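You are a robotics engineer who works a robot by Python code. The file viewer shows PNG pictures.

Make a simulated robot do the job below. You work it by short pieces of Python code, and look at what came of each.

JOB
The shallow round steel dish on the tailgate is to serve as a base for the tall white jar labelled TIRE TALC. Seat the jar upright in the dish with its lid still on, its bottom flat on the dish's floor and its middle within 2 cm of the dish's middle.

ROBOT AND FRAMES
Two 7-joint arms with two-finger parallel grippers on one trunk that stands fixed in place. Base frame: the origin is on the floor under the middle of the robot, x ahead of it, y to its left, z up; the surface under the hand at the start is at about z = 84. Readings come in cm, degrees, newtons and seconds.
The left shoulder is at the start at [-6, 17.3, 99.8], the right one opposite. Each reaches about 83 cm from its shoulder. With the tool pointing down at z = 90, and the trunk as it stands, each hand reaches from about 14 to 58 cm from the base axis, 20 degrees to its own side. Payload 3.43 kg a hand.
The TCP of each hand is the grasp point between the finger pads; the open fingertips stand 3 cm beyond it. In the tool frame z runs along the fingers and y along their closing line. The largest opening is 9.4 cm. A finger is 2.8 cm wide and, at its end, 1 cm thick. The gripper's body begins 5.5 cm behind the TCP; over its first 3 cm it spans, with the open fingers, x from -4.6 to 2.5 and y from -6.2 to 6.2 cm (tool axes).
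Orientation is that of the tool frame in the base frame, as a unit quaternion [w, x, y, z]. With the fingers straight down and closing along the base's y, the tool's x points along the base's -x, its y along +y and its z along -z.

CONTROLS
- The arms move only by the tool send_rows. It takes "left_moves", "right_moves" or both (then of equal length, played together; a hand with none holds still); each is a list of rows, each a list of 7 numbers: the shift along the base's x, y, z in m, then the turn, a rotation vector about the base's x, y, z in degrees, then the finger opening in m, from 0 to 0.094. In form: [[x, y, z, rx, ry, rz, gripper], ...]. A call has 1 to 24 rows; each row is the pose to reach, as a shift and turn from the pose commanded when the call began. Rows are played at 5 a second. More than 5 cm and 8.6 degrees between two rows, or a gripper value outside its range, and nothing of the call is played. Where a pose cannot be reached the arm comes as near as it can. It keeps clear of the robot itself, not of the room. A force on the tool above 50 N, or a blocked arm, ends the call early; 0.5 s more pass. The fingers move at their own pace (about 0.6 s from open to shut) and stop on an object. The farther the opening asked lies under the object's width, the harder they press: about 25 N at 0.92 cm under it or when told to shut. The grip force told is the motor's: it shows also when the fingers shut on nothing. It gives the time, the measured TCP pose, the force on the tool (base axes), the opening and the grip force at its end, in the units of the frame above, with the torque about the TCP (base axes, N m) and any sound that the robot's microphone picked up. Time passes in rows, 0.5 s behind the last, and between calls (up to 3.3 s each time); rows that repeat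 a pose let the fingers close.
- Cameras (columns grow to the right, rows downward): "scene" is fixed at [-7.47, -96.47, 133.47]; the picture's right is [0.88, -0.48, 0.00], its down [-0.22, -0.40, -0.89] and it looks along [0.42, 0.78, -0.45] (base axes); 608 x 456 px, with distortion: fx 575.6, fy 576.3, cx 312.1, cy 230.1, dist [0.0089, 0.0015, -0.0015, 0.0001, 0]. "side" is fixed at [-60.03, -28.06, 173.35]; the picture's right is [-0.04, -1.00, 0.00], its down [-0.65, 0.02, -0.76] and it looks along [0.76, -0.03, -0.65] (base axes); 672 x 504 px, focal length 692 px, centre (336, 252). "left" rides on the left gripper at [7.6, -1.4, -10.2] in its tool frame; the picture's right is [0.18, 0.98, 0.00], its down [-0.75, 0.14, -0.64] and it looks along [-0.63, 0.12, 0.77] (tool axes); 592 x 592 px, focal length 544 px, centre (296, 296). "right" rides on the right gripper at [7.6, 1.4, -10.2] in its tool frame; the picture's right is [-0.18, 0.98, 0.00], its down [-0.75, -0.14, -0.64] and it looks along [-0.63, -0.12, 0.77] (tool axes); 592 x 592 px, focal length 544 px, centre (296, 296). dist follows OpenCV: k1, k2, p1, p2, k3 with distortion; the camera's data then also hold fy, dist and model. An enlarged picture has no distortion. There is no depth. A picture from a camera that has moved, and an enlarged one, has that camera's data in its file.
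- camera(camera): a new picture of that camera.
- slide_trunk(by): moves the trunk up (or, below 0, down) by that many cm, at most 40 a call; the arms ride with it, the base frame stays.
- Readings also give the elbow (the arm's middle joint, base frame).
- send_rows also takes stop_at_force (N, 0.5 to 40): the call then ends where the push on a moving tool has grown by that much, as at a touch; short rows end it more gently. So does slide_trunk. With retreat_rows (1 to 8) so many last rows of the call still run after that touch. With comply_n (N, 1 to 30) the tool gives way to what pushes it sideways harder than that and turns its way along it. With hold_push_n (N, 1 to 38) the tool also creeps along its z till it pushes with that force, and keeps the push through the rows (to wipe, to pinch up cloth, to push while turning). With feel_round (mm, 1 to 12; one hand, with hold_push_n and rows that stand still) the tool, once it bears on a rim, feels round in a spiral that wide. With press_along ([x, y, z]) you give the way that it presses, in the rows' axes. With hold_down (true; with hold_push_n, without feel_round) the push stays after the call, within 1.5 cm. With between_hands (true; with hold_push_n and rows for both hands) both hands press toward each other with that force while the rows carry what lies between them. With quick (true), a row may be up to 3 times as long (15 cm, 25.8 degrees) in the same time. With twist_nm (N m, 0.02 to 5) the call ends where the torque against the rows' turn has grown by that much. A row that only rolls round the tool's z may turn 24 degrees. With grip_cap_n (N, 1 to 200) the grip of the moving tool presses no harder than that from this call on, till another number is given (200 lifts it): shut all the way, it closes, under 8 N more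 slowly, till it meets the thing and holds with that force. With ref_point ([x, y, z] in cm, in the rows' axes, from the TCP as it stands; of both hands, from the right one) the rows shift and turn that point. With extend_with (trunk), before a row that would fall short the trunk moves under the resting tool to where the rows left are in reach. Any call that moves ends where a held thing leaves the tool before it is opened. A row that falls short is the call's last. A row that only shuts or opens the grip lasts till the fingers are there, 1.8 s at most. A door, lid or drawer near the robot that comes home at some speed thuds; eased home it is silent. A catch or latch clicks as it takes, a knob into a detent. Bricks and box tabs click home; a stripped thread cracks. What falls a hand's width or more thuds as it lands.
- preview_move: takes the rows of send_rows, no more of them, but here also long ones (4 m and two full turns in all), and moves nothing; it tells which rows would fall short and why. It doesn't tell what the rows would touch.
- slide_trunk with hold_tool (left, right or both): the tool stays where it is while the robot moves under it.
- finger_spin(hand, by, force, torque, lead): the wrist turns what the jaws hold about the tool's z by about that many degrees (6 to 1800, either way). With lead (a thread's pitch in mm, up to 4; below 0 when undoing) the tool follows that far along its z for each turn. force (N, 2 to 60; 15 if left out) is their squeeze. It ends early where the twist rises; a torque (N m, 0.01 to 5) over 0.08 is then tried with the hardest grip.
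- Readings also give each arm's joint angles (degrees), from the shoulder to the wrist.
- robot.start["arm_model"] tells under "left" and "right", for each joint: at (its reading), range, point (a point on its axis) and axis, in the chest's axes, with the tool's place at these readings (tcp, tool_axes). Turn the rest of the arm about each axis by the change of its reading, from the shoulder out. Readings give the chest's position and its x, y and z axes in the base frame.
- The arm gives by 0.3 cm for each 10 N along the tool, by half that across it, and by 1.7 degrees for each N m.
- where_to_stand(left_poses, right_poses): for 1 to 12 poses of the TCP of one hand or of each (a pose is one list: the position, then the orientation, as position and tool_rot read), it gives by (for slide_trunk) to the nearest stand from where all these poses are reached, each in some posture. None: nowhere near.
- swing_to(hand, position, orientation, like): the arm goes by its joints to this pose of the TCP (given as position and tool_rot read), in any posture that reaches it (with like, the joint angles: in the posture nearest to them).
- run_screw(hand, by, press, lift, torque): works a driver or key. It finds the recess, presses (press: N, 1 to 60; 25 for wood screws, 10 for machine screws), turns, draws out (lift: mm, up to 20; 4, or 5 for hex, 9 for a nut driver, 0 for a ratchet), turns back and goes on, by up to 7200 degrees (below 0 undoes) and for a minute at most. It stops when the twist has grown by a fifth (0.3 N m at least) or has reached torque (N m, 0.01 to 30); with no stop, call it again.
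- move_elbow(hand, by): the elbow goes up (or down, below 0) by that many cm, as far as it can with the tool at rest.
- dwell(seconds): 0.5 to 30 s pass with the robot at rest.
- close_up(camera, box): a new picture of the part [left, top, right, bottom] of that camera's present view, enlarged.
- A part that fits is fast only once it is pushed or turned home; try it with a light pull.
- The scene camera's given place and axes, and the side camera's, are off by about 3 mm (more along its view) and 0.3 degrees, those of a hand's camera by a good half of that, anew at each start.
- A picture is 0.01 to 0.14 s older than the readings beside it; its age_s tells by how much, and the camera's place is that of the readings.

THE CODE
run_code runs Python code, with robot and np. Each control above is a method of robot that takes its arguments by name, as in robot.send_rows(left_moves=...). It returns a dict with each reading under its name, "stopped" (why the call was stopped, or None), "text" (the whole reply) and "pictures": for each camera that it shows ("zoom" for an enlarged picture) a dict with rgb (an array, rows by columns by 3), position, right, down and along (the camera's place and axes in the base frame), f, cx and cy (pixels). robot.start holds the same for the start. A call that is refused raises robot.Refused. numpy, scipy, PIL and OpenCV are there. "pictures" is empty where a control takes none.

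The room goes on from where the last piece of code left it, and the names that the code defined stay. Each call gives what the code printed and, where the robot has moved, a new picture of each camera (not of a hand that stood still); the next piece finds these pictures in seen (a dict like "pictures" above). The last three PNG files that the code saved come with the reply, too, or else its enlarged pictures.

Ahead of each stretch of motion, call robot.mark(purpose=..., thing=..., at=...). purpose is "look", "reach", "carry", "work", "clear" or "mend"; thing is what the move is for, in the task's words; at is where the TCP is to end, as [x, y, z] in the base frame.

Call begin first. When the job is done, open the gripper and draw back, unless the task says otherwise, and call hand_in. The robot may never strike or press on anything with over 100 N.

Request:
begin()

```text
The code runs in /workdir/runs/start0.
t: 0.0
left_position: [29.51, -2.87, 116.53]
left_tool_rot: [0.0, -0.001, 1.0, 0.0]
left_wrist_force: [-0.3, -0.1, 0.5]
left_moment: [0.0, -0.02, -0.01]
left_grip_width: 9.4
left_finger_force: 0.1
left_joint angles: [-52.2, 21.3, -5.8, 68.4, -18.0, 98.8, 43.7]
left_elbow: [7.82, 16.27, 128.99]
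right_position: [23.7, -35.8, 116.99]
right_tool_rot: [0.0, 0.0, 1.0, 0.0]
right_wrist_force: [-0.6, 1.0, -0.7]
right_moment: [0.04, 0.0, -0.02]
right_grip_width: 9.41
right_finger_force: 0.0
right_joint angles: [28.2, -12.0, 15.3, 82.0, -14.3, 96.2, -17.5]
right_elbow: [-3.62, -26.05, 130.68]
trunk travel left (down, up): [-27.5, 6.0]
chest position: [-9.01, 0.04, 100.21]
chest axes: [[0.9891, 0.0002, -0.1472], [-0.0002, 1.0, 0.0], [0.1472, 0.0, 0.9891]]
at 0 s; pictures: scene, right, left, side
```

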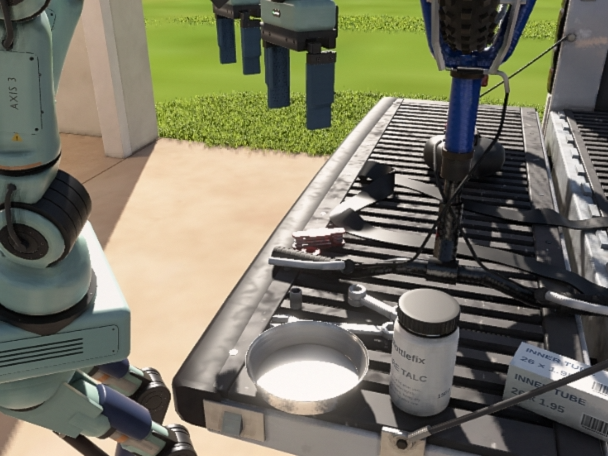

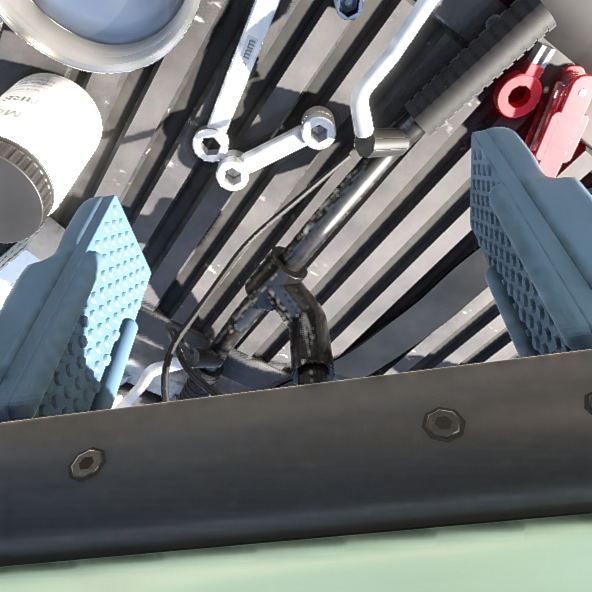

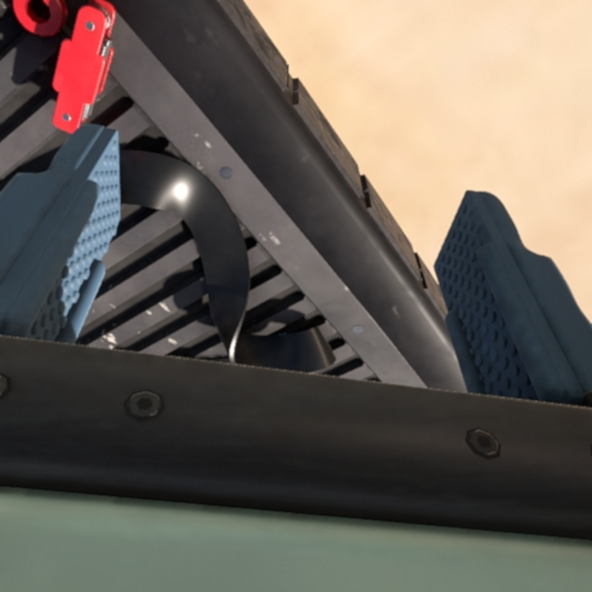

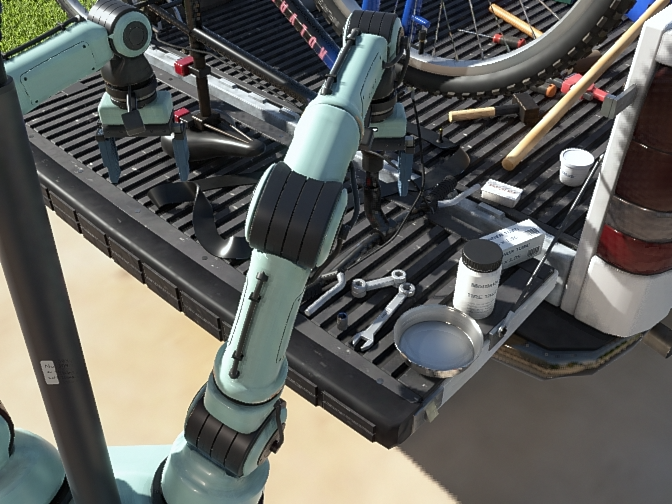

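```python
from PIL import Image
import pickle
S=robot.start
print(S.keys())
for k,v in S['pictures'].items():
    print(k,{a:b for a,b in v.items() if a!='rgb'})
z1=robot.close_up(camera='scene',box=[225,270,485,445])
z2=robot.close_up(camera='side',box=[375,215,565,395])
for z in (z1,z2):
    print({a:b for a,b in z['pictures']['zoom'].items() if a!='rgb'}, z['pictures']['zoom']['rgb'].shape)
print(S['arm_model'])
```

```text
dict_keys(['stopped', 'text', 't', 'left_position', 'left_tool_rot', 'left_wrist_force', 'left_moment', 'left_grip_width', 'left_finger_force', 'left_joint angles', 'left_elbow', 'right_position', 'right_tool_rot', 'right_wrist_force', 'right_moment', 'right_grip_width', 'right_finger_force', 'right_joint angles', 'right_elbow', 'trunk travel left (down, up)', 'chest position', 'chest axes', 'pictures', 'arm_model'])
scene {'position': array([ -7.47, -96.47, 133.47]), 'right': array([ 0.879 , -0.4768,  0.    ]), 'down': array([-0.2169, -0.3998, -0.8906]), 'along': array([ 0.4246,  0.7828, -0.4549]), 'f': 575.6, 'cx': 312.1, 'cy': 230.1, 'fy': 576.3, 'dist': array([ 0.0089,  0.0015, -0.0015,  0.0001,  0.    ]), 'model': 'radial', 'age_s': 0.042}
right {'position': array([ 16.22, -34.47, 127.28]), 'right': array([0.1846, 0.9828, 0.001 ]), 'down': array([ 0.7535, -0.1423,  0.6419]), 'along': array([ 0.6309, -0.1177, -0.7669]), 'f': 543.5, 'cx': 296.0, 'cy': 296.0, 'age_s': 0.032}
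left {'position': array([ 21.85,  -4.33, 126.78]), 'right': array([-1.837e-01,  9.830e-01,  7.000e-04]), 'down': array([0.7539, 0.1405, 0.6417]), 'along': array([ 0.6307,  0.1184, -0.7669]), 'f': 543.5, 'cx': 296.0, 'cy': 296.0, 'age_s': 0.022}
side {'position': array([-60.03, -28.06, 173.35]), 'right': array([-0.0364, -0.9993,  0.    ]), 'down': array([-0.6462,  0.0236, -0.7628]), 'along': array([ 0.7623, -0.0278, -0.6466]), 'f': 692.4, 'cx': 336.0, 'cy': 252.0, 'age_s': 0.032}
{'position': array([ -7.47, -96.47, 133.47]), 'right': array([ 0.879 , -0.4768,  0.    ]), 'down': array([-0.2169, -0.3998, -0.8906]), 'along': array([ 0.4246,  0.7828, -0.4549]), 'f': 1346.7, 'cx': 203.7, 'cy': -70.7, 'age_s': 0.042} (454, 608, 3)
{'position': array([-60.03, -28.06, 173.35]), 'right': array([-0.0364, -0.9993,  0.    ]), 'down': array([-0.6462,  0.0236, -0.7628]), 'along': array([ 0.7623, -0.0278, -0.6466]), 'f': 1938.6, 'cx': -39.2, 'cy': 103.6, 'age_s': 0.032} (504, 672, 3)
{'left': {'at': [-52.24, 21.27, -5.8, 68.39, -17.99, 98.84, 43.72], 'range': [[-129.0, 129.0], [-84.0, 118.0], [-147.0, 147.0], [2.0, 147.0], [-164.0, 164.0], [-115.0, 115.0], [-172.0, 172.0]], 'point': [[3.0, 11.92, -14.85], [3.0, 17.34, 0.0], [5.15, 17.83, 9.42], [12.46, 16.28, 31.01], [18.86, 10.93, 36.81], [32.7, -2.88, 42.02], [33.73, -2.88, 35.1]], 'axis': [[0.0, 0.3429, 0.9394], [0.7906, 0.5753, -0.21], [-0.2222, -0.0501, -0.9737], [0.7289, 0.6548, -0.2], [-0.6839, 0.6827, -0.2573], [0.6834, 0.723, 0.1017], [-0.1473, 0.0001, 0.9891]], 'slides': [False, False, False, False, False, False, False], 'tcp': [35.72, -2.88, 21.74], 'tool_axes': [[-0.9891, -0.0003, -0.1473], [-0.0003, 1.0, -0.0001], [0.1473, -0.0001, -0.9891]]}, 'right': {'at': [28.15, -11.96, 15.3, 81.98, -14.3, 96.21, -17.55], 'range': [[-129.0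, 129.0], [-84.0, 118.0], [-147.0, 147.0], [2.0, 147.0], [-164.0, 164.0], [-115.0, 115.0], [-172.0, 172.0]], 'point': [[3.0, -11.92, -14.85], [3.0, -17.34, 0.0], [1.23, -19.7, 9.21], [0.51, -26.15, 31.12], [8.17, -29.73, 36.76], [26.82, -35.79, 41.75], [27.85, -35.79, 34.82]], 'axis': [[0.0, 0.3429, -0.9394], [0.4718, 0.8282, 0.3023], [-0.1827, -0.2436, 0.9525], [0.2275, 0.932, 0.282], [0.9217, -0.2996, 0.2466], [0.2981, 0.9535, 0.0444], [0.1472, 0.0, -0.9891]], 'slides': [False, False, False, False, False, False, False], 'tcp': [29.84, -35.79, 21.47], 'tool_axes': [[-0.9891, -0.0002, -0.1472], [-0.0002, 1.0, 0.0], [0.1472, 0.0, -0.9891]]}}
at 0 s; pictures: 002_zoom.png, 003_zoom.png
```

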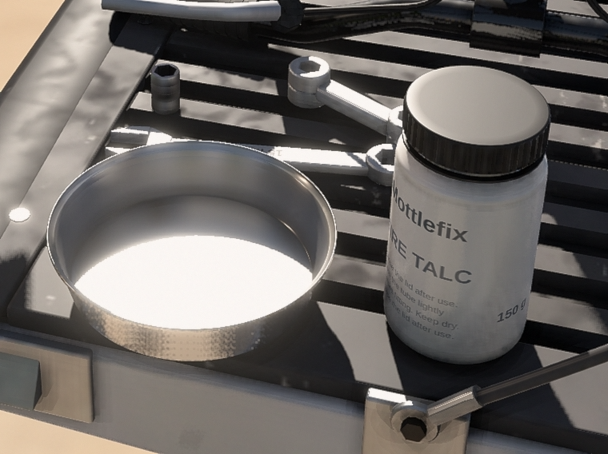

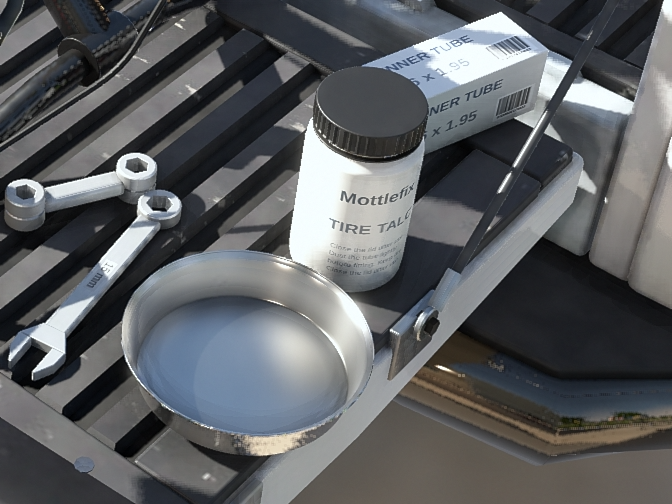

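```python
Z={}
def zoom(name,cam,box):
    z=robot.close_up(camera=cam,box=box)['pictures']['zoom']; Z[name]=z
    Image.fromarray(z['rgb']).save(name+'.png'); return z
Z['a']=z1['pictures']['zoom'];Z['b']=z2['pictures']['zoom']
zoom('sc_dish','scene',[235,305,385,425])
zoom('sc_jar','scene',[340,280,520,425])
zoom('sd_jar','side',[420,228,550,328])
```

```text
at 0 s; pictures: sc_dish.png, sc_jar.png, sd_jar.png
```

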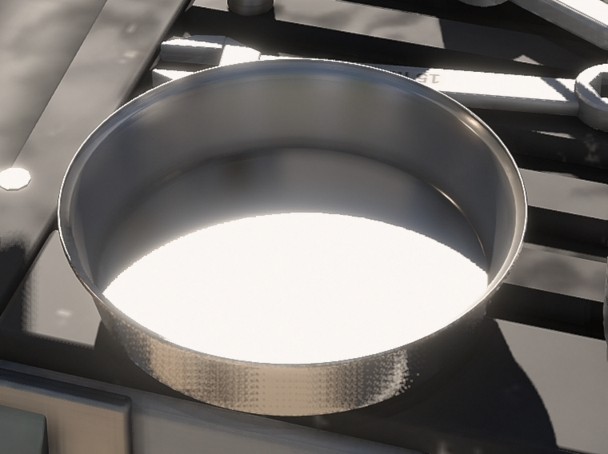

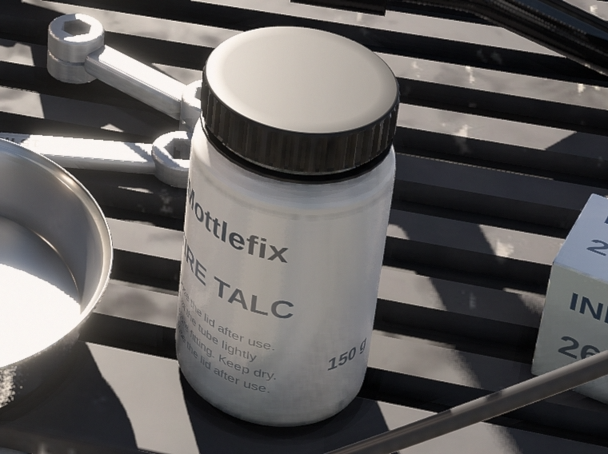

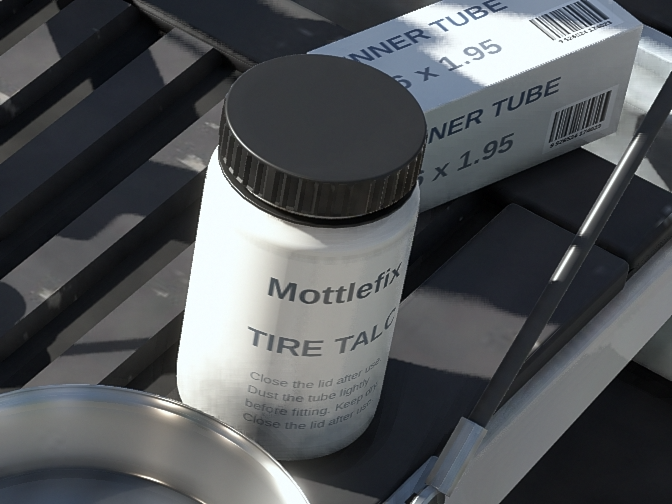

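```python
zoom('sd_dish','side',[380,295,500,385])
zoom('r_zoom','right',[0,0,260,260])
zoom('sd_wide','side',[280,0,672,400])
```

```text
at 0 s; pictures: sd_dish.png, r_zoom.png, sd_wide.png
```

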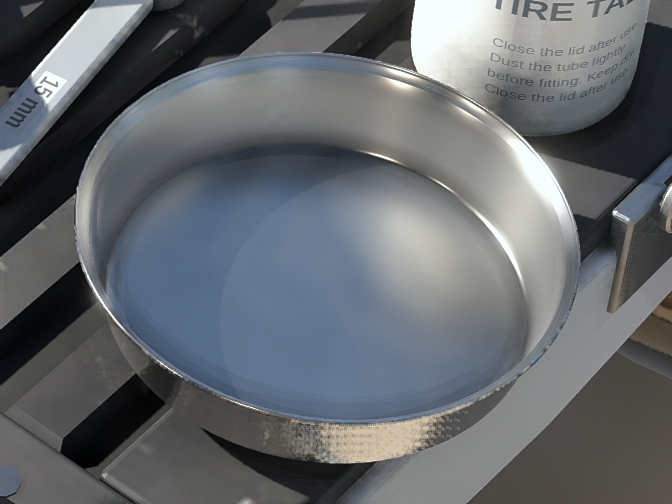

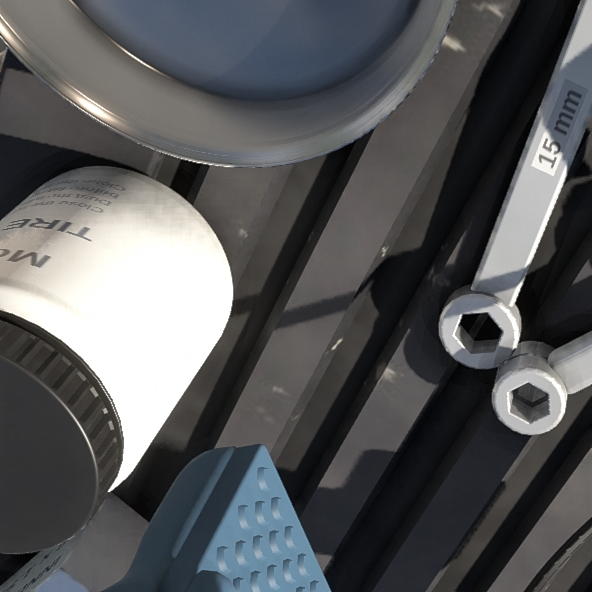

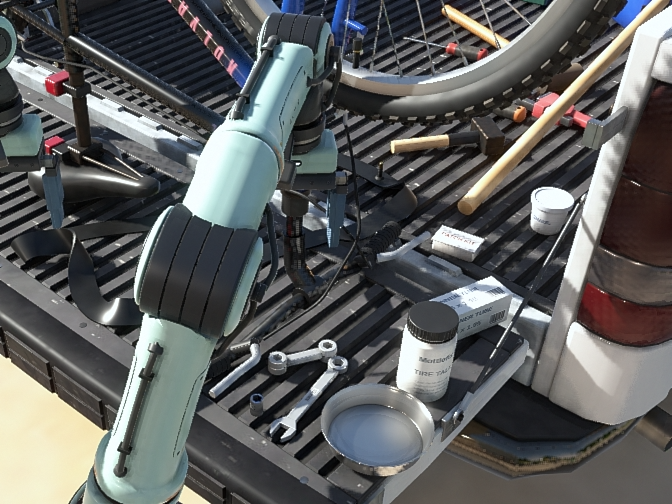

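```python
from scipy.optimize import least_squares
def ray(c,u,v):
    d=c['along']+c['right']*(u-c['cx'])/c['f']+c['down']*(v-c['cy'])/c.get('fy',c['f'])
    return np.array(c['position'],float),d/np.linalg.norm(d)
def proj(c,P):
    P=np.atleast_2d(P)-c['position']
    z=P@c['along']
    return np.c_[c['cx']+c['f']*(P@c['right'])/z,c['cy']+c.get('fy',c['f'])*(P@c['down'])/z]
def onz(c,u,v,z):
    o,d=ray(c,u,v); return o+d*(z-o[2])/d[2]
def tri(*obs):
    A=np.zeros((3,3));b=np.zeros(3)
    for c,u,v in obs:
        o,d=ray(c,u,v);M=np.eye(3)-np.outer(d,d);A+=M;b+=M@o
    p=np.linalg.solve(A,b)
    return p,[np.round(proj(c,p)[0]-[u,v],1) for c,u,v in obs]
def fitc(obs,x0):
    def res(p):
        r=[]
        for c,pts in obs:
            for u,v in pts:
                q=onz(c,u,v,p[2]); r.append(np.hypot(*(q[:2]-p[:2]))-p[3])
        return r
    s=least_squares(res,x0); return s.x.round(2),np.round(s.fun,2)
dish=[(Z['sc_dish'],[(58,215),(292,58),(527,215),(290,368),(100,128),(180,76),(420,82),(490,130),(100,298),(490,293),(180,349),(400,352)]),
      (Z['sd_dish'],[(76,220),(300,52),(579,262),(350,424),(120,118),(200,68),(420,72),(520,136),(110,316),(200,388),(480,397),(550,340)]),
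      (Z['r_zoom'],[(0,42),(100,126),(245,167),(370,130),(440,45)])]
print(fitc(dish,[20,-50,87,6]))
print(fitc(dish[:2],[20,-50,87,6]))
lid=[(Z['sc_jar'],[(204,74),(297,26),(398,86),(300,133),(240,38),(360,41),(240,118),(365,122)]),
     (Z['sd_jar'],[(224,112),(320,54),(426,126),(325,185),(260,68),(390,76),(260,168),(390,171)])]
print(fitc(lid,[30,-55,95,3]))
print(tri((Z['sc_jar'],301,79),(Z['sd_jar'],325,119)))
```

```text
(array([ 18.3 , -47.96,  88.16,   7.52]), array([ 0.06,  0.  , -0.22, -0.02, -0.02,  0.13, -0.1 , -0.23, -0.06,
       -0.23,  0.01, -0.02, -0.09, -0.15, -0.09,  0.04, -0.18, -0.15,
       -0.08, -0.17,  0.03,  0.06, -0.  , -0.08,  0.36,  0.47,  0.38,
        0.26,  0.08]))
(array([ 18.18, -47.92,  88.2 ,   7.45]), array([-0.01,  0.04, -0.03,  0.06, -0.07,  0.11,  0.03, -0.06, -0.09,
       -0.06,  0.03,  0.11, -0.05,  0.01, -0.02,  0.02, -0.07, -0.  ,
        0.08, -0.04,  0.03,  0.03, -0.01, -0.05]))
(array([ 28.93, -56.23,  97.28,   3.35]), array([-0.03,  0.05,  0.04, -0.09, -0.28,  0.19,  0.04, -0.22, -0.04,
        0.07,  0.07,  0.13, -0.2 ,  0.09,  0.26, -0.08]))
(array([ 28.93336819, -56.30005645,  97.25123976]), [array([-0.6,  1. ]), array([-0. , -1.2])])
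at 0 s; pictures: none, as the robot has not moved
```

```python
import cv2
def circ(c,r,n=90):
    t=np.linspace(0,2*np.pi,n); return np.c_[c[0]+r*np.cos(t),c[1]+r*np.sin(t),np.full(n,c[2])]
def overlay(c,curves,name,sc=1.5):
    im=cv2.resize(c['rgb'],None,fx=sc,fy=sc,interpolation=cv2.INTER_CUBIC).copy()
    for P,col in curves:
        q=(proj(c,P)+0.5)*sc-0.5
        for a in q: cv2.circle(im,(int(round(a[0])),int(round(a[1]))),1,col,-1)
    Image.fromarray(im).save(name)
# jar's radius from silhouettes
for nm,L,R in (('sc_jar',(181,300),(378,300)),('sd_jar',(184,310),(396,310))):
    c=Z[nm]
    for u,v in (L,R):
        o,d=ray(c,u,v); n=np.cross(d,[0,0,1]);n/=np.linalg.norm(n)
        print(nm,round((np.array([28.93,-56.25,0])-o)@n,2))
# floor of dish
fl=[(Z['sc_dish'],[(290,146),(200,163),(130,220),(400,168),(460,208),(486,255)]),
    (Z['sd_dish'],[(300,145),(200,162),(125,215),(400,164),(480,215),(525,290)]),
    (Z['r_zoom'],[(130,50),(200,89),(260,99),(340,78),(400,30)])]
print(fitc(fl,[18,-48,85,6]));print(fitc(fl[:2],[18,-48,85,6]))
cur=[(circ([28.93,-56.25,97.28],3.35),(255,0,0)),(circ([28.93,-56.25,85],3.6),(0,255,0)),(circ([28.93,-56.25,84],3.6),(0,255,255)),(circ([18.18,-47.92,88.2],7.45),(255,0,0)),(circ([18.18,-47.92,85],6.5),(0,255,0))]
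overlay(Z['a'],cur,'o1.png');overlay(Z['b'],cur,'o2.png');overlay(Z['r_zoom'],cur,'o3.png')
```

```text
sc_jar 3.49
sc_jar -3.69
sd_jar 3.62
sd_jar -3.61
(array([ 18.39, -47.95,  84.99,   6.47]), array([ 0.16,  0.2 , -0.16, -0.05, -0.13, -0.27, -0.14, -0.13, -0.02,
       -0.07, -0.07, -0.08,  0.23,  0.31,  0.24,  0.02, -0.04]))
(array([ 18.3 , -47.92,  85.23,   6.27]), array([ 0.07,  0.1 , -0.18, -0.04, -0.01, -0.04, -0.08, -0.04,  0.12,
       -0.01,  0.03,  0.08]))
at 0 s; pictures: o1.png, o2.png, o3.png
```

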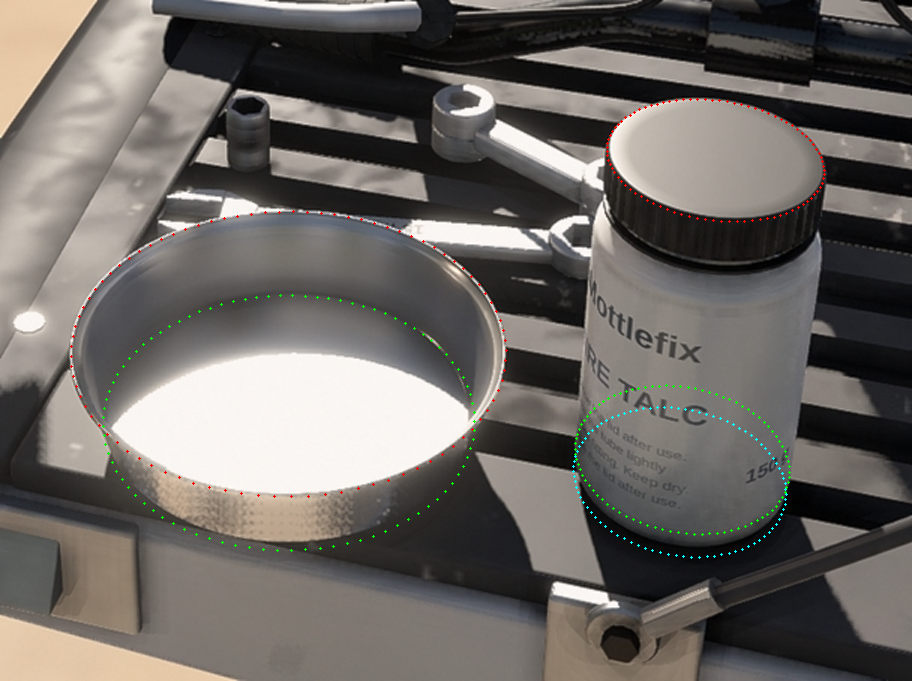

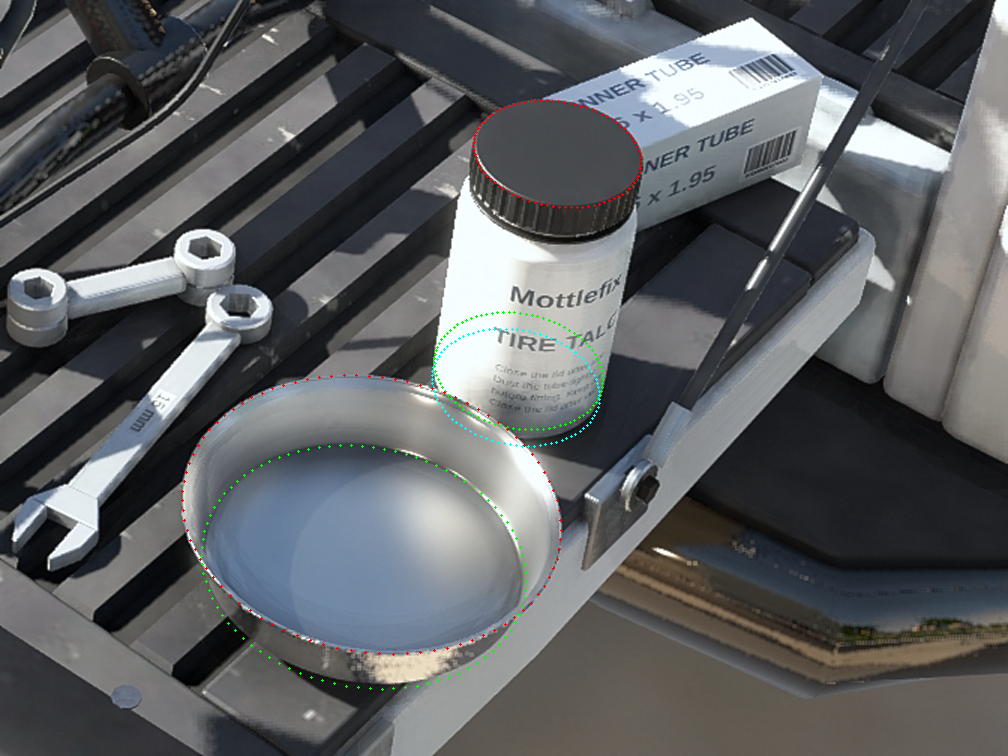

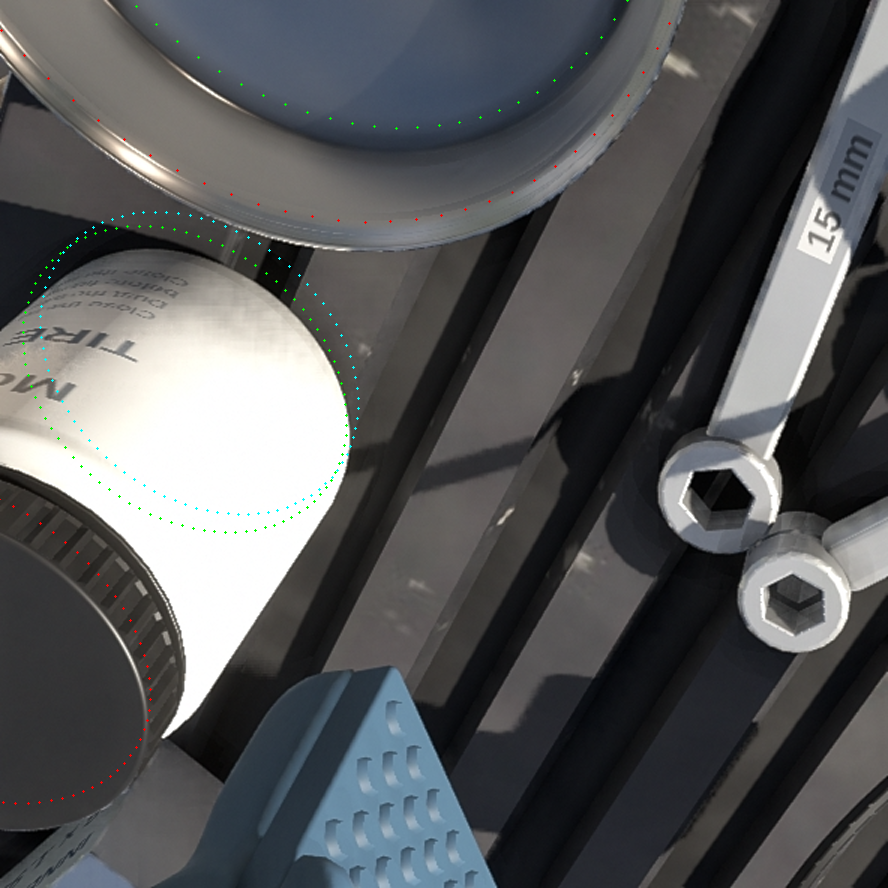

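```python
a,b=Z['a'],Z['b']
print('bolt',tri((a,413,429),(b,432,324)))
# cable as the intersection of two planes
def plane(c,p,q):
    o,d1=ray(c,*p);_,d2=ray(c,*q);n=np.cross(d1,d2);n/=np.linalg.norm(n);return n,o
n1,o1=plane(a,(480,397),(606,353))
for uv in [(462,262),(500,195),(545,110),(600,15)]:
    o,d=ray(b,*uv); print('cable',(o+d*((o1-o)@n1)/(d@n1)).round(1))
sc=S['pictures']['scene'];sd=S['pictures']['side']
print('box corners', [onz(b,u,v,89.5).round(1) for u,v in [(502,13),(548,50),(428,97),(362,62)]])
print('box near corner',onz(sc,524,341,89.5).round(1),onz(sc,509,366,89.5).round(1))
p0=np.array(S['right_position'])
for yaw in (0,-20,-35):
  rows=[list((np.array(t)-p0)/100)+[0,0,yaw,0.094] for t in ([29,-56.3,104],[29,-56.3,93],[29,-56.3,99],[18.3,-48,99],[18.3,-48,93.3],[18.3,-48,110])]
  print(yaw,robot.preview_move(right_moves=rows)['text'])
```

```text
bolt (array([ 23.11271596, -60.85786808,  83.60792395]), [array([ 0.6, -0.9]), array([0.3, 0.8])])
cable [ 25.8 -62.9  86.4]
cable [ 28.7 -65.5  89.4]
cable [ 32.7 -68.8  93. ]
cable [ 36.8 -72.6  97.4]
box corners [array([ 47.3, -70.3,  89.5]), array([ 43.1, -72.4,  89.5]), array([ 38.4, -63. ,  89.5]), array([ 42.2, -59.3,  89.5])]
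box near corner [ 42.1 -59.2  89.5] [ 37.1 -61.7  89.5]
0 every row is in reach
-20 every row is in reach
-35 every row is in reach
at 0 s; pictures: scene, side
```

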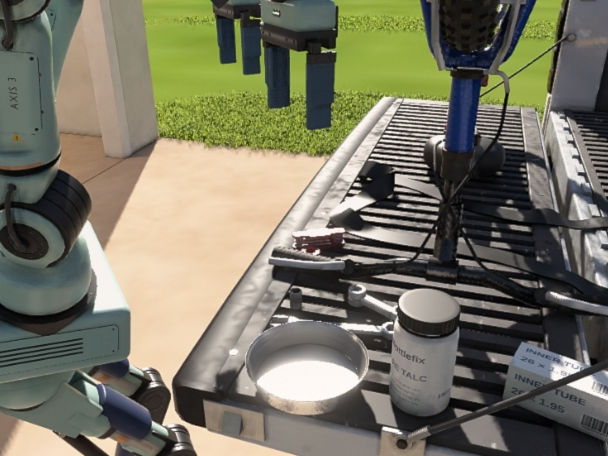

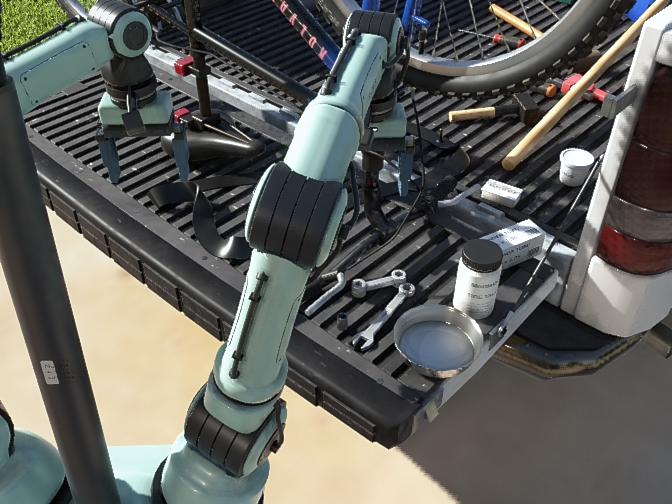

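```python
zoom('sc_wheel','scene',[330,0,608,300])
zoom('sd_wheel','side',[330,0,672,256])
print('stem',tri((sc,444,268),(sd,385,232)))
print('saddle',tri((sc,465,152),(sd,205,145)))
n,o=plane(sc,(470,5),(447,260)); print(n)
n=np.cross(ray(sc,470,20)[1],[0,0,1]);n/=np.linalg.norm(n)
for uv in [(405,85),(440,93),(470,96),(520,90),(560,76),(600,48),(630,10),(418,20),(385,232),(378,190)]:
    oo,d=ray(sd,*uv); print(uv,(oo+d*((o-oo)@n)/(d@n)).round(1))
```

```text
stem (array([ 44.52245587, -41.36950626,  89.64332973]), [array([-0.6,  0.9]), array([-0. , -0.8])])
saddle (array([82.59555765, -2.49063437, 88.17705592]), [array([-3.5,  5.1]), array([ 0.5, -5.9])])
[-0.7343194   0.6782511  -0.02739451]
(405, 85) [ 42.5 -43.  121.5]
(440, 93) [ 37.9 -47.9 122.4]
(470, 96) [ 34.3 -51.8 123.7]
(520, 90) [ 28.9 -57.5 127.3]
(560, 76) [ 25.3 -61.4 131.1]
(600, 48) [ 22.3 -64.5 136.3]
(630, 10) [ 20.7 -66.3 141.8]
(418, 20) [ 41.4 -44.1 132.6]
(385, 232) [ 44.  -41.3  89.9]
(378, 190) [ 45.5 -39.7  98.7]
at 0 s; pictures: sc_wheel.png, sd_wheel.png
```

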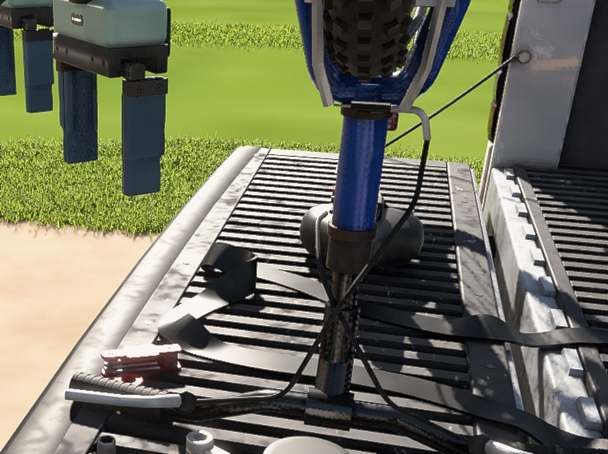

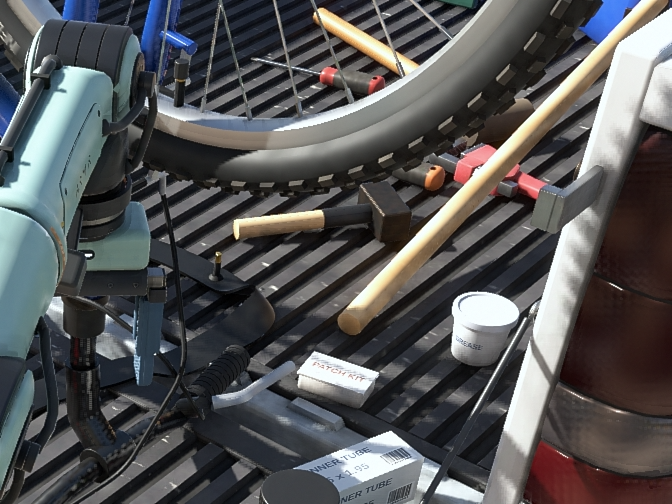

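```python
from scipy.spatial.transform import Rotation as Rot, Slerp
def q2R(q): return Rot.from_quat([q[1],q[2],q[3],q[0]])
R0=q2R(S['right_tool_rot'])
yaw,tilt=-43,35
dR=Rot.from_euler('z',yaw,degrees=True)*Rot.from_euler('y',-tilt,degrees=True)
RG=dR*R0; M=RG.as_matrix(); tx,ty,tz=M.T; print(M.round(3))
J=np.array([29.05,-56.3]); D=np.array([18.3,-47.95])
# heights on the jar's near side
def hz(c,u,v,r):
    o,d=ray(c,u,v); oc=o[:2]-[28.93,-56.25]; A=d[:2]@d[:2];B=2*oc@d[:2];C=oc@oc-r*r
    t=(-B-np.sqrt(B*B-4*A*C))/(2*A); return (o+t*d)[2].round(2)
print('lid lower edge',hz(Z['sc_jar'],297,174,3.35),hz(Z['sd_jar'],318,217,3.35),'shoulder',hz(Z['sc_jar'],292,205,3.6),hz(Z['sd_jar'],312,250,3.6),'bottom',hz(Z['sc_jar'],272,426,3.5),hz(Z['sd_jar'],290,460,3.5))
cross=np.r_[J,92.7]; G=cross-1.0*tz; PRE=G-10*tz
print('G',G,'PRE',PRE)
dirn=np.array([np.cos(np.radians(yaw)),np.sin(np.radians(yaw)),0])
edge=np.r_[J,97.3]-3.35*dirn; print('lid edge in tool',M.T@(edge-G))
PL=G+np.r_[D-J,0.4]
rv=list(dR.as_rotvec(degrees=True))
pts=[PRE,G,G+[0,0,6],PL+[0,0,5.6],PL,PL-11*tz]
r=robot.preview_move(right_moves=[list((t-p0)/100)+rv+[0.094] for t in pts]);print(r['text'])
for t in pts:
    w=t-20.5*tz; print(t.round(1),'wrist',w.round(1),'from wheel plane',round((w[0]+7.47)*.732-(w[1]+96.47)*.681,1))
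```

```text
[[-0.599  0.682  0.419]
 [ 0.559  0.731 -0.391]
 [-0.574  0.    -0.819]]
lid lower edge 95.65 95.74 shoulder 94.53 94.47 bottom 84.33 84.36
G [ 28.63051275 -55.90882181  93.51915204] PRE [ 24.43564025 -51.99703992 101.71067249]
lid edge in tool [ 1.05707741e-01  2.30732538e-15 -4.68958047e+00]
every row is in reach
[ 24.4 -52.  101.7] wrist [ 15.8 -44.  118.5] from wheel plane -18.7
[ 28.6 -55.9  93.5] wrist [ 20.  -47.9 110.3] from wheel plane -13.0
[ 28.6 -55.9  99.5] wrist [ 20.  -47.9 116.3] from wheel plane -13.0
[ 17.9 -47.6  99.5] wrist [  9.3 -39.5 116.3] from wheel plane -26.5
[ 17.9 -47.6  93.9] wrist [  9.3 -39.5 110.7] from wheel plane -26.5
[ 13.3 -43.3 102.9] wrist [  4.7 -35.2 119.7] from wheel plane -32.8
at 0 s; pictures: scene, side
```

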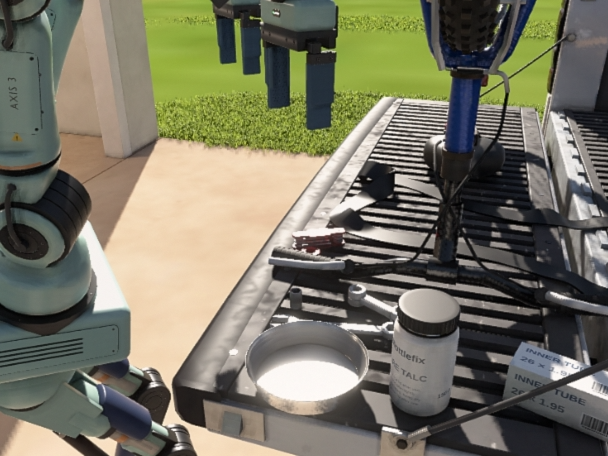

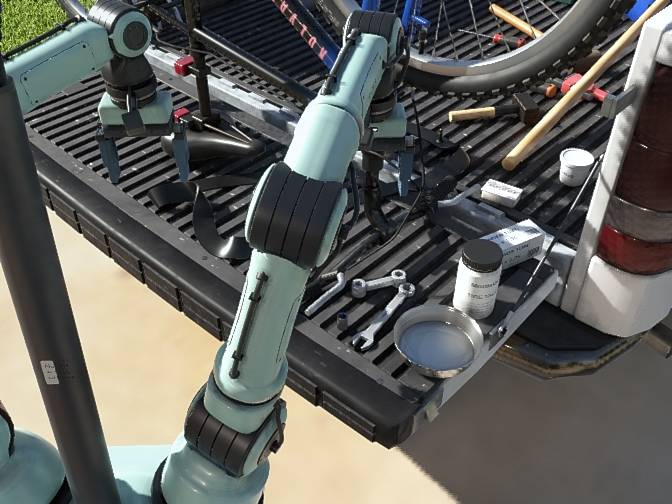

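```python
cmd={'p':p0.copy(),'R':R0}
def ease(n):
    u=np.arange(1,n+1)/n; return 0.5-0.5*np.cos(np.pi*u)
def line(p,R,n,g):
    sl=Slerp([0,1],Rot.concatenate([cmd['R'],R]))
    return [(cmd['p']+(np.array(p)-cmd['p'])*s,sl(min(s,1)),g) for s in ease(n)]
def mk(poses): return [list(map(float,(p-cmd['p'])/100))+list(map(float,(R*cmd['R'].inv()).as_rotvec(degrees=True)))+[float(g)] for p,R,g in poses]
def go(poses,**kw):
    r=robot.send_rows(right_moves=mk(poses),**kw)
    if r['stopped']: cmd['p']=np.array(r['right_position']);cmd['R']=q2R(r['right_tool_rot'])
    else: cmd['p']=poses[-1][0].copy();cmd['R']=poses[-1][1]
    print(r['text']); return r
robot.mark(purpose='reach',thing='tall white jar labelled TIRE TALC',at=[float(x) for x in G.round(1)])
r=go(line(PRE,RG,13,0.094))
```

```text
t: 3.0
left_position: [29.51, -2.87, 116.53]
left_tool_rot: [0.0, -0.001, 1.0, 0.0]
left_wrist_force: [0.8, -0.2, -0.2]
left_moment: [-0.02, -0.01, 0.03]
left_grip_width: 9.4
left_finger_force: 0.0
left_joint angles: [-52.2, 21.3, -5.8, 68.4, -18.0, 98.8, 43.7]
left_elbow: [7.82, 16.27, 128.99]
right_position: [24.47, -51.96, 101.9]
right_tool_rot: [0.279, 0.35, 0.888, -0.11]
right_wrist_force: [-0.2, -0.3, 0.6]
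right_moment: [0.02, 0.0, -0.01]
right_grip_width: 9.41
right_finger_force: 0.1
right_joint angles: [42.2, -13.6, -0.5, 115.2, -13.9, 24.0, 5.5]
right_elbow: [-4.43, -25.84, 131.07]
right joints allow a turn about the tool's z of: [230.0, -220.0]
trunk travel left (down, up): [-27.5, 6.0]
chest position: [-9.01, 0.04, 100.21]
chest axes: [[0.9891, 0.0, -0.1472], [0.0, 1.0, 0.0], [0.1472, 0.0, 0.9891]]
at 3 s; pictures: scene, right, side
```

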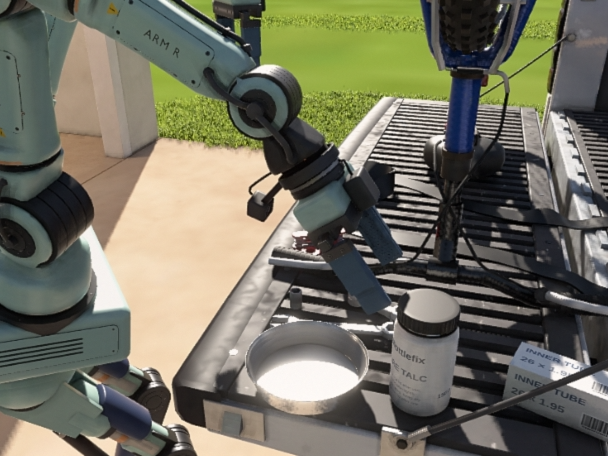

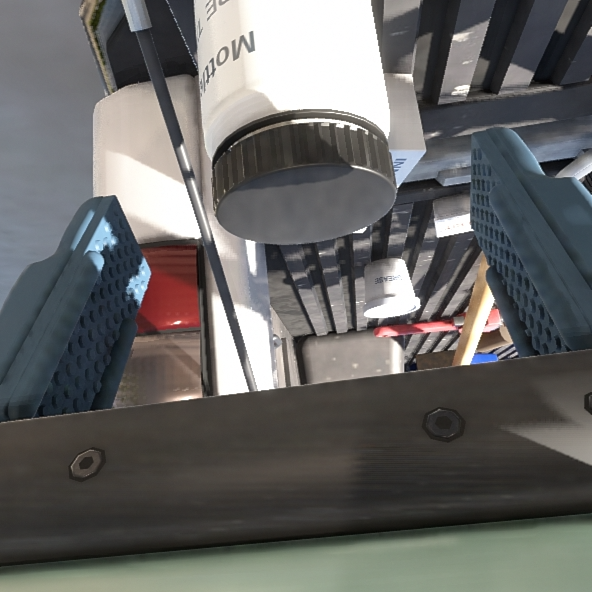

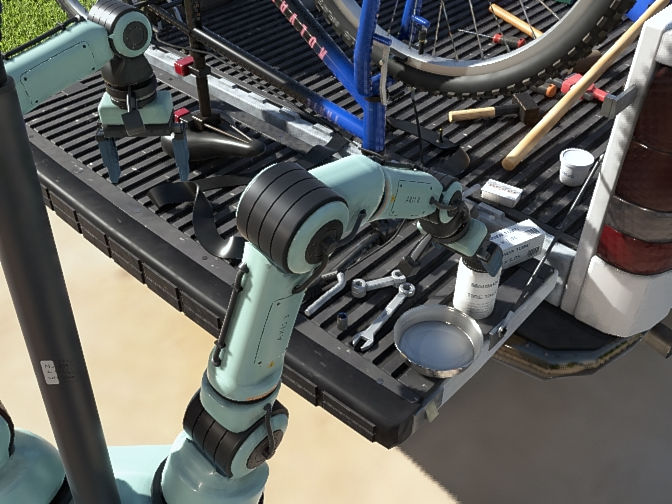

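```python
h=seen['right']
pts=[(216,211),(230,232),(290,244),(350,234),(385,213),(396,190),(370,170),(310,164),(250,178)]
f=fitc([(h,pts)],[29,-56.3,97.3,3.35]);print(f)
def fitfix(obs,z,r,x0):
    def res(p): return [np.hypot(*(onz(c,u,v,z)[:2]-p))-r for c,pp in obs for u,v in pp]
    s=least_squares(res,x0);return s.x.round(2),s.fun.round(2)
print(fitfix([(h,pts)],97.28,3.35,J))
cur=[(circ([*J,97.28],3.35),(255,0,0)),(circ([*J,94.5],3.6),(0,255,0)),(circ([*J,91],3.6),(0,255,0))]
overlay(h,cur,'o1.png')
```

```text
(array([ 16.65, -42.72, 105.86,   0.  ]), array([-0., -0.,  0.,  0., -0., -0., -0.,  0.,  0.]))
(array([ 29.38, -56.7 ]), array([ 0.03, -0.  ,  0.09,  0.14, -0.02,  0.04,  0.02,  0.08,  0.1 ]))
at 3 s; pictures: o1.png
```

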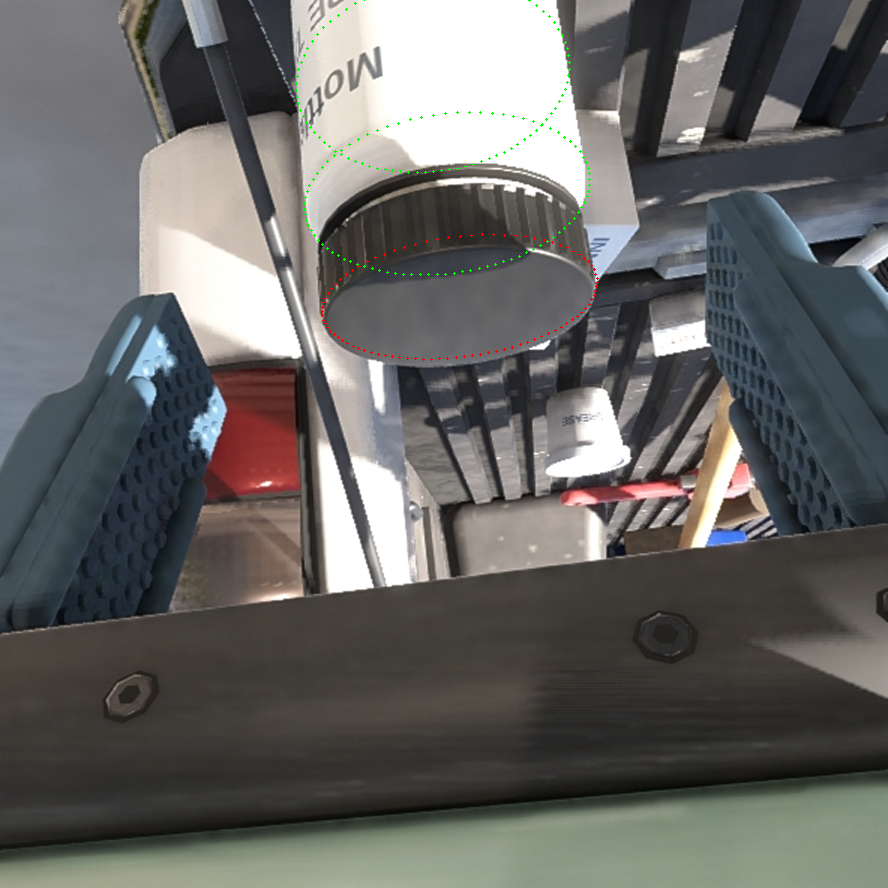

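```python
G=G+np.array([0.1,-0.12,0])
robot.mark(purpose='reach',thing='tall white jar labelled TIRE TALC',at=[float(x) for x in G.round(1)])
poses=line(G,RG,9,0.094)+[(G,RG,0.094),(G,RG,0.06),(G,RG,0.06),(G,RG,0.06)]
r=go(poses,grip_cap_n=20)
zoom('g1','scene',[300,220,520,430]);zoom('g2','side',[400,200,560,340])
```

```text
t: 6.3
left_position: [29.51, -2.87, 116.53]
left_tool_rot: [0.0, -0.001, 1.0, 0.0]
left_wrist_force: [0.0, -0.8, -0.1]
left_mean force: [-0.11, 0.01, 0.02]
left_moment: [-0.02, -0.03, -0.02]
left_grip_width: 9.4
left_finger_force: 0.1
left_joint angles: [-52.2, 21.3, -5.8, 68.4, -18.0, 98.8, 43.7]
left_elbow: [7.82, 16.27, 128.99]
right_position: [28.86, -55.93, 93.71]
right_tool_rot: [0.28, 0.35, 0.887, -0.11]
right_wrist_force: [0.8, -0.2, -0.2]
right_mean force: [0.3, 0.12, -0.25]
right_moment: [0.02, -0.01, -0.01]
right_grip_width: 7.45
right_finger_force: 19.5
right_joint angles: [43.1, 2.9, -1.5, 109.3, -17.3, 13.1, 8.7]
right_elbow: [2.11, -31.72, 127.73]
right joints allow a turn about the tool's z of: [170.0, -190.0]
trunk travel left (down, up): [-27.5, 6.0]
chest position: [-9.0, 0.04, 100.21]
chest axes: [[0.9891, 0.0, -0.1472], [0.0, 1.0, 0.0], [0.1472, 0.0, 0.9891]]
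at 6 s; pictures: scene, right, side, g1.png, g2.png
```

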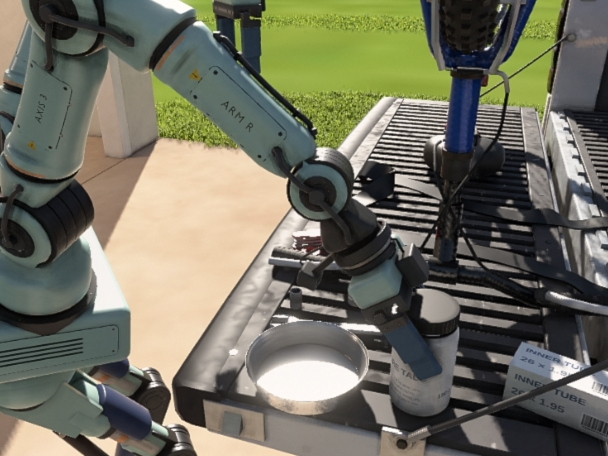

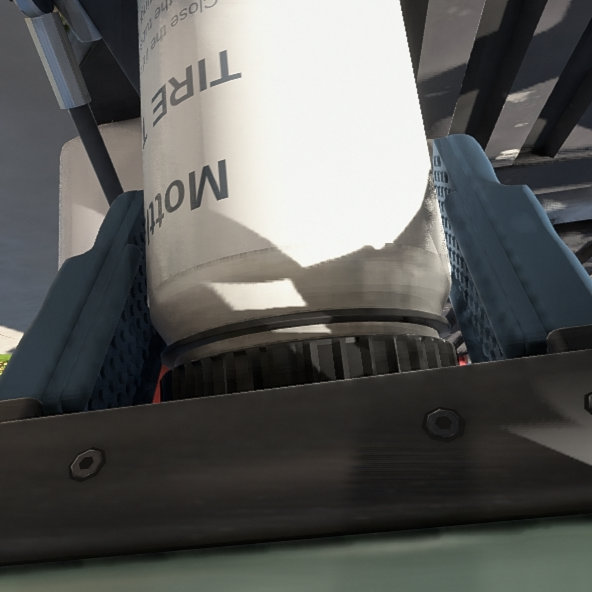

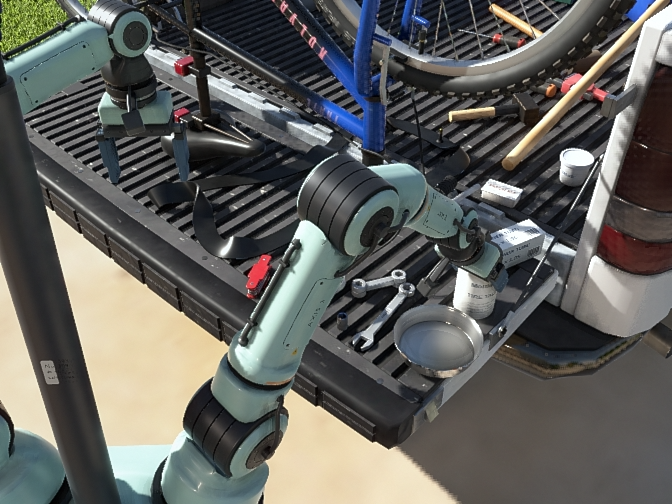

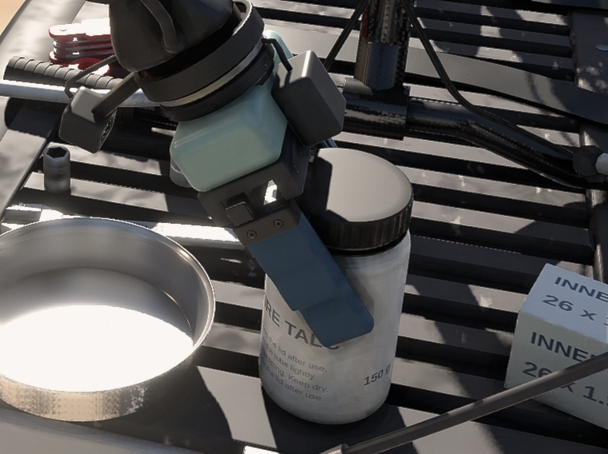

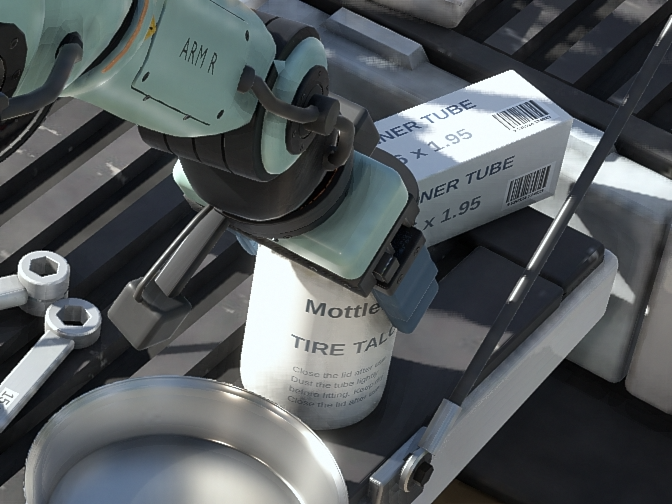

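```python
sh=np.array([18.2-28.93,-47.92+56.25,0])
def ss(x): x=np.clip(x,0,1); return x*x*(3-2*x)
N=18
poses=[(G+sh*ss((u-0.24)/0.58)+np.array([0,0,6.8*ss(u/0.38)-4.5*ss((u-0.68)/0.32)]),RG,0.06) for u in np.arange(1,N+1)/N]
print(robot.preview_move(right_moves=mk(poses))['text'])
robot.mark(purpose='carry',thing='tall white jar labelled TIRE TALC, into the steel dish',at=[float(x) for x in (G+sh+[0,0,0.3]).round(1)])
r=go(poses)
zoom('c1','scene',[200,230,440,430]);zoom('c2','side',[360,250,520,390])
```

```text
every row is in reach
t: 10.4
left_position: [29.51, -2.88, 116.53]
left_tool_rot: [0.0, -0.001, 1.0, 0.0]
left_wrist_force: [-1.0, 0.5, 0.3]
left_moment: [0.03, 0.02, 0.0]
left_grip_width: 9.4
left_finger_force: 0.1
left_joint angles: [-52.2, 21.3, -5.8, 68.4, -18.0, 98.8, 43.7]
left_elbow: [7.82, 16.27, 128.99]
right_position: [18.05, -47.66, 95.9]
right_tool_rot: [0.279, 0.35, 0.888, -0.11]
right_wrist_force: [-0.7, -0.3, -2.4]
right_moment: [0.02, -0.03, 0.03]
right_grip_width: 7.45
right_finger_force: 19.6
right_joint angles: [43.3, -20.0, -5.0, 135.7, -13.5, 9.3, 1.8]
right_elbow: [-7.21, -23.4, 131.67]
right joints allow a turn about the tool's z of: [250.0, -230.0]
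trunk travel left (down, up): [-27.5, 6.0]
chest position: [-9.01, 0.03, 100.21]
chest axes: [[0.9891, 0.0, -0.1472], [0.0, 1.0, 0.0001], [0.1472, -0.0001, 0.9891]]
at 10 s; pictures: scene, right, side, c1.png, c2.png
```

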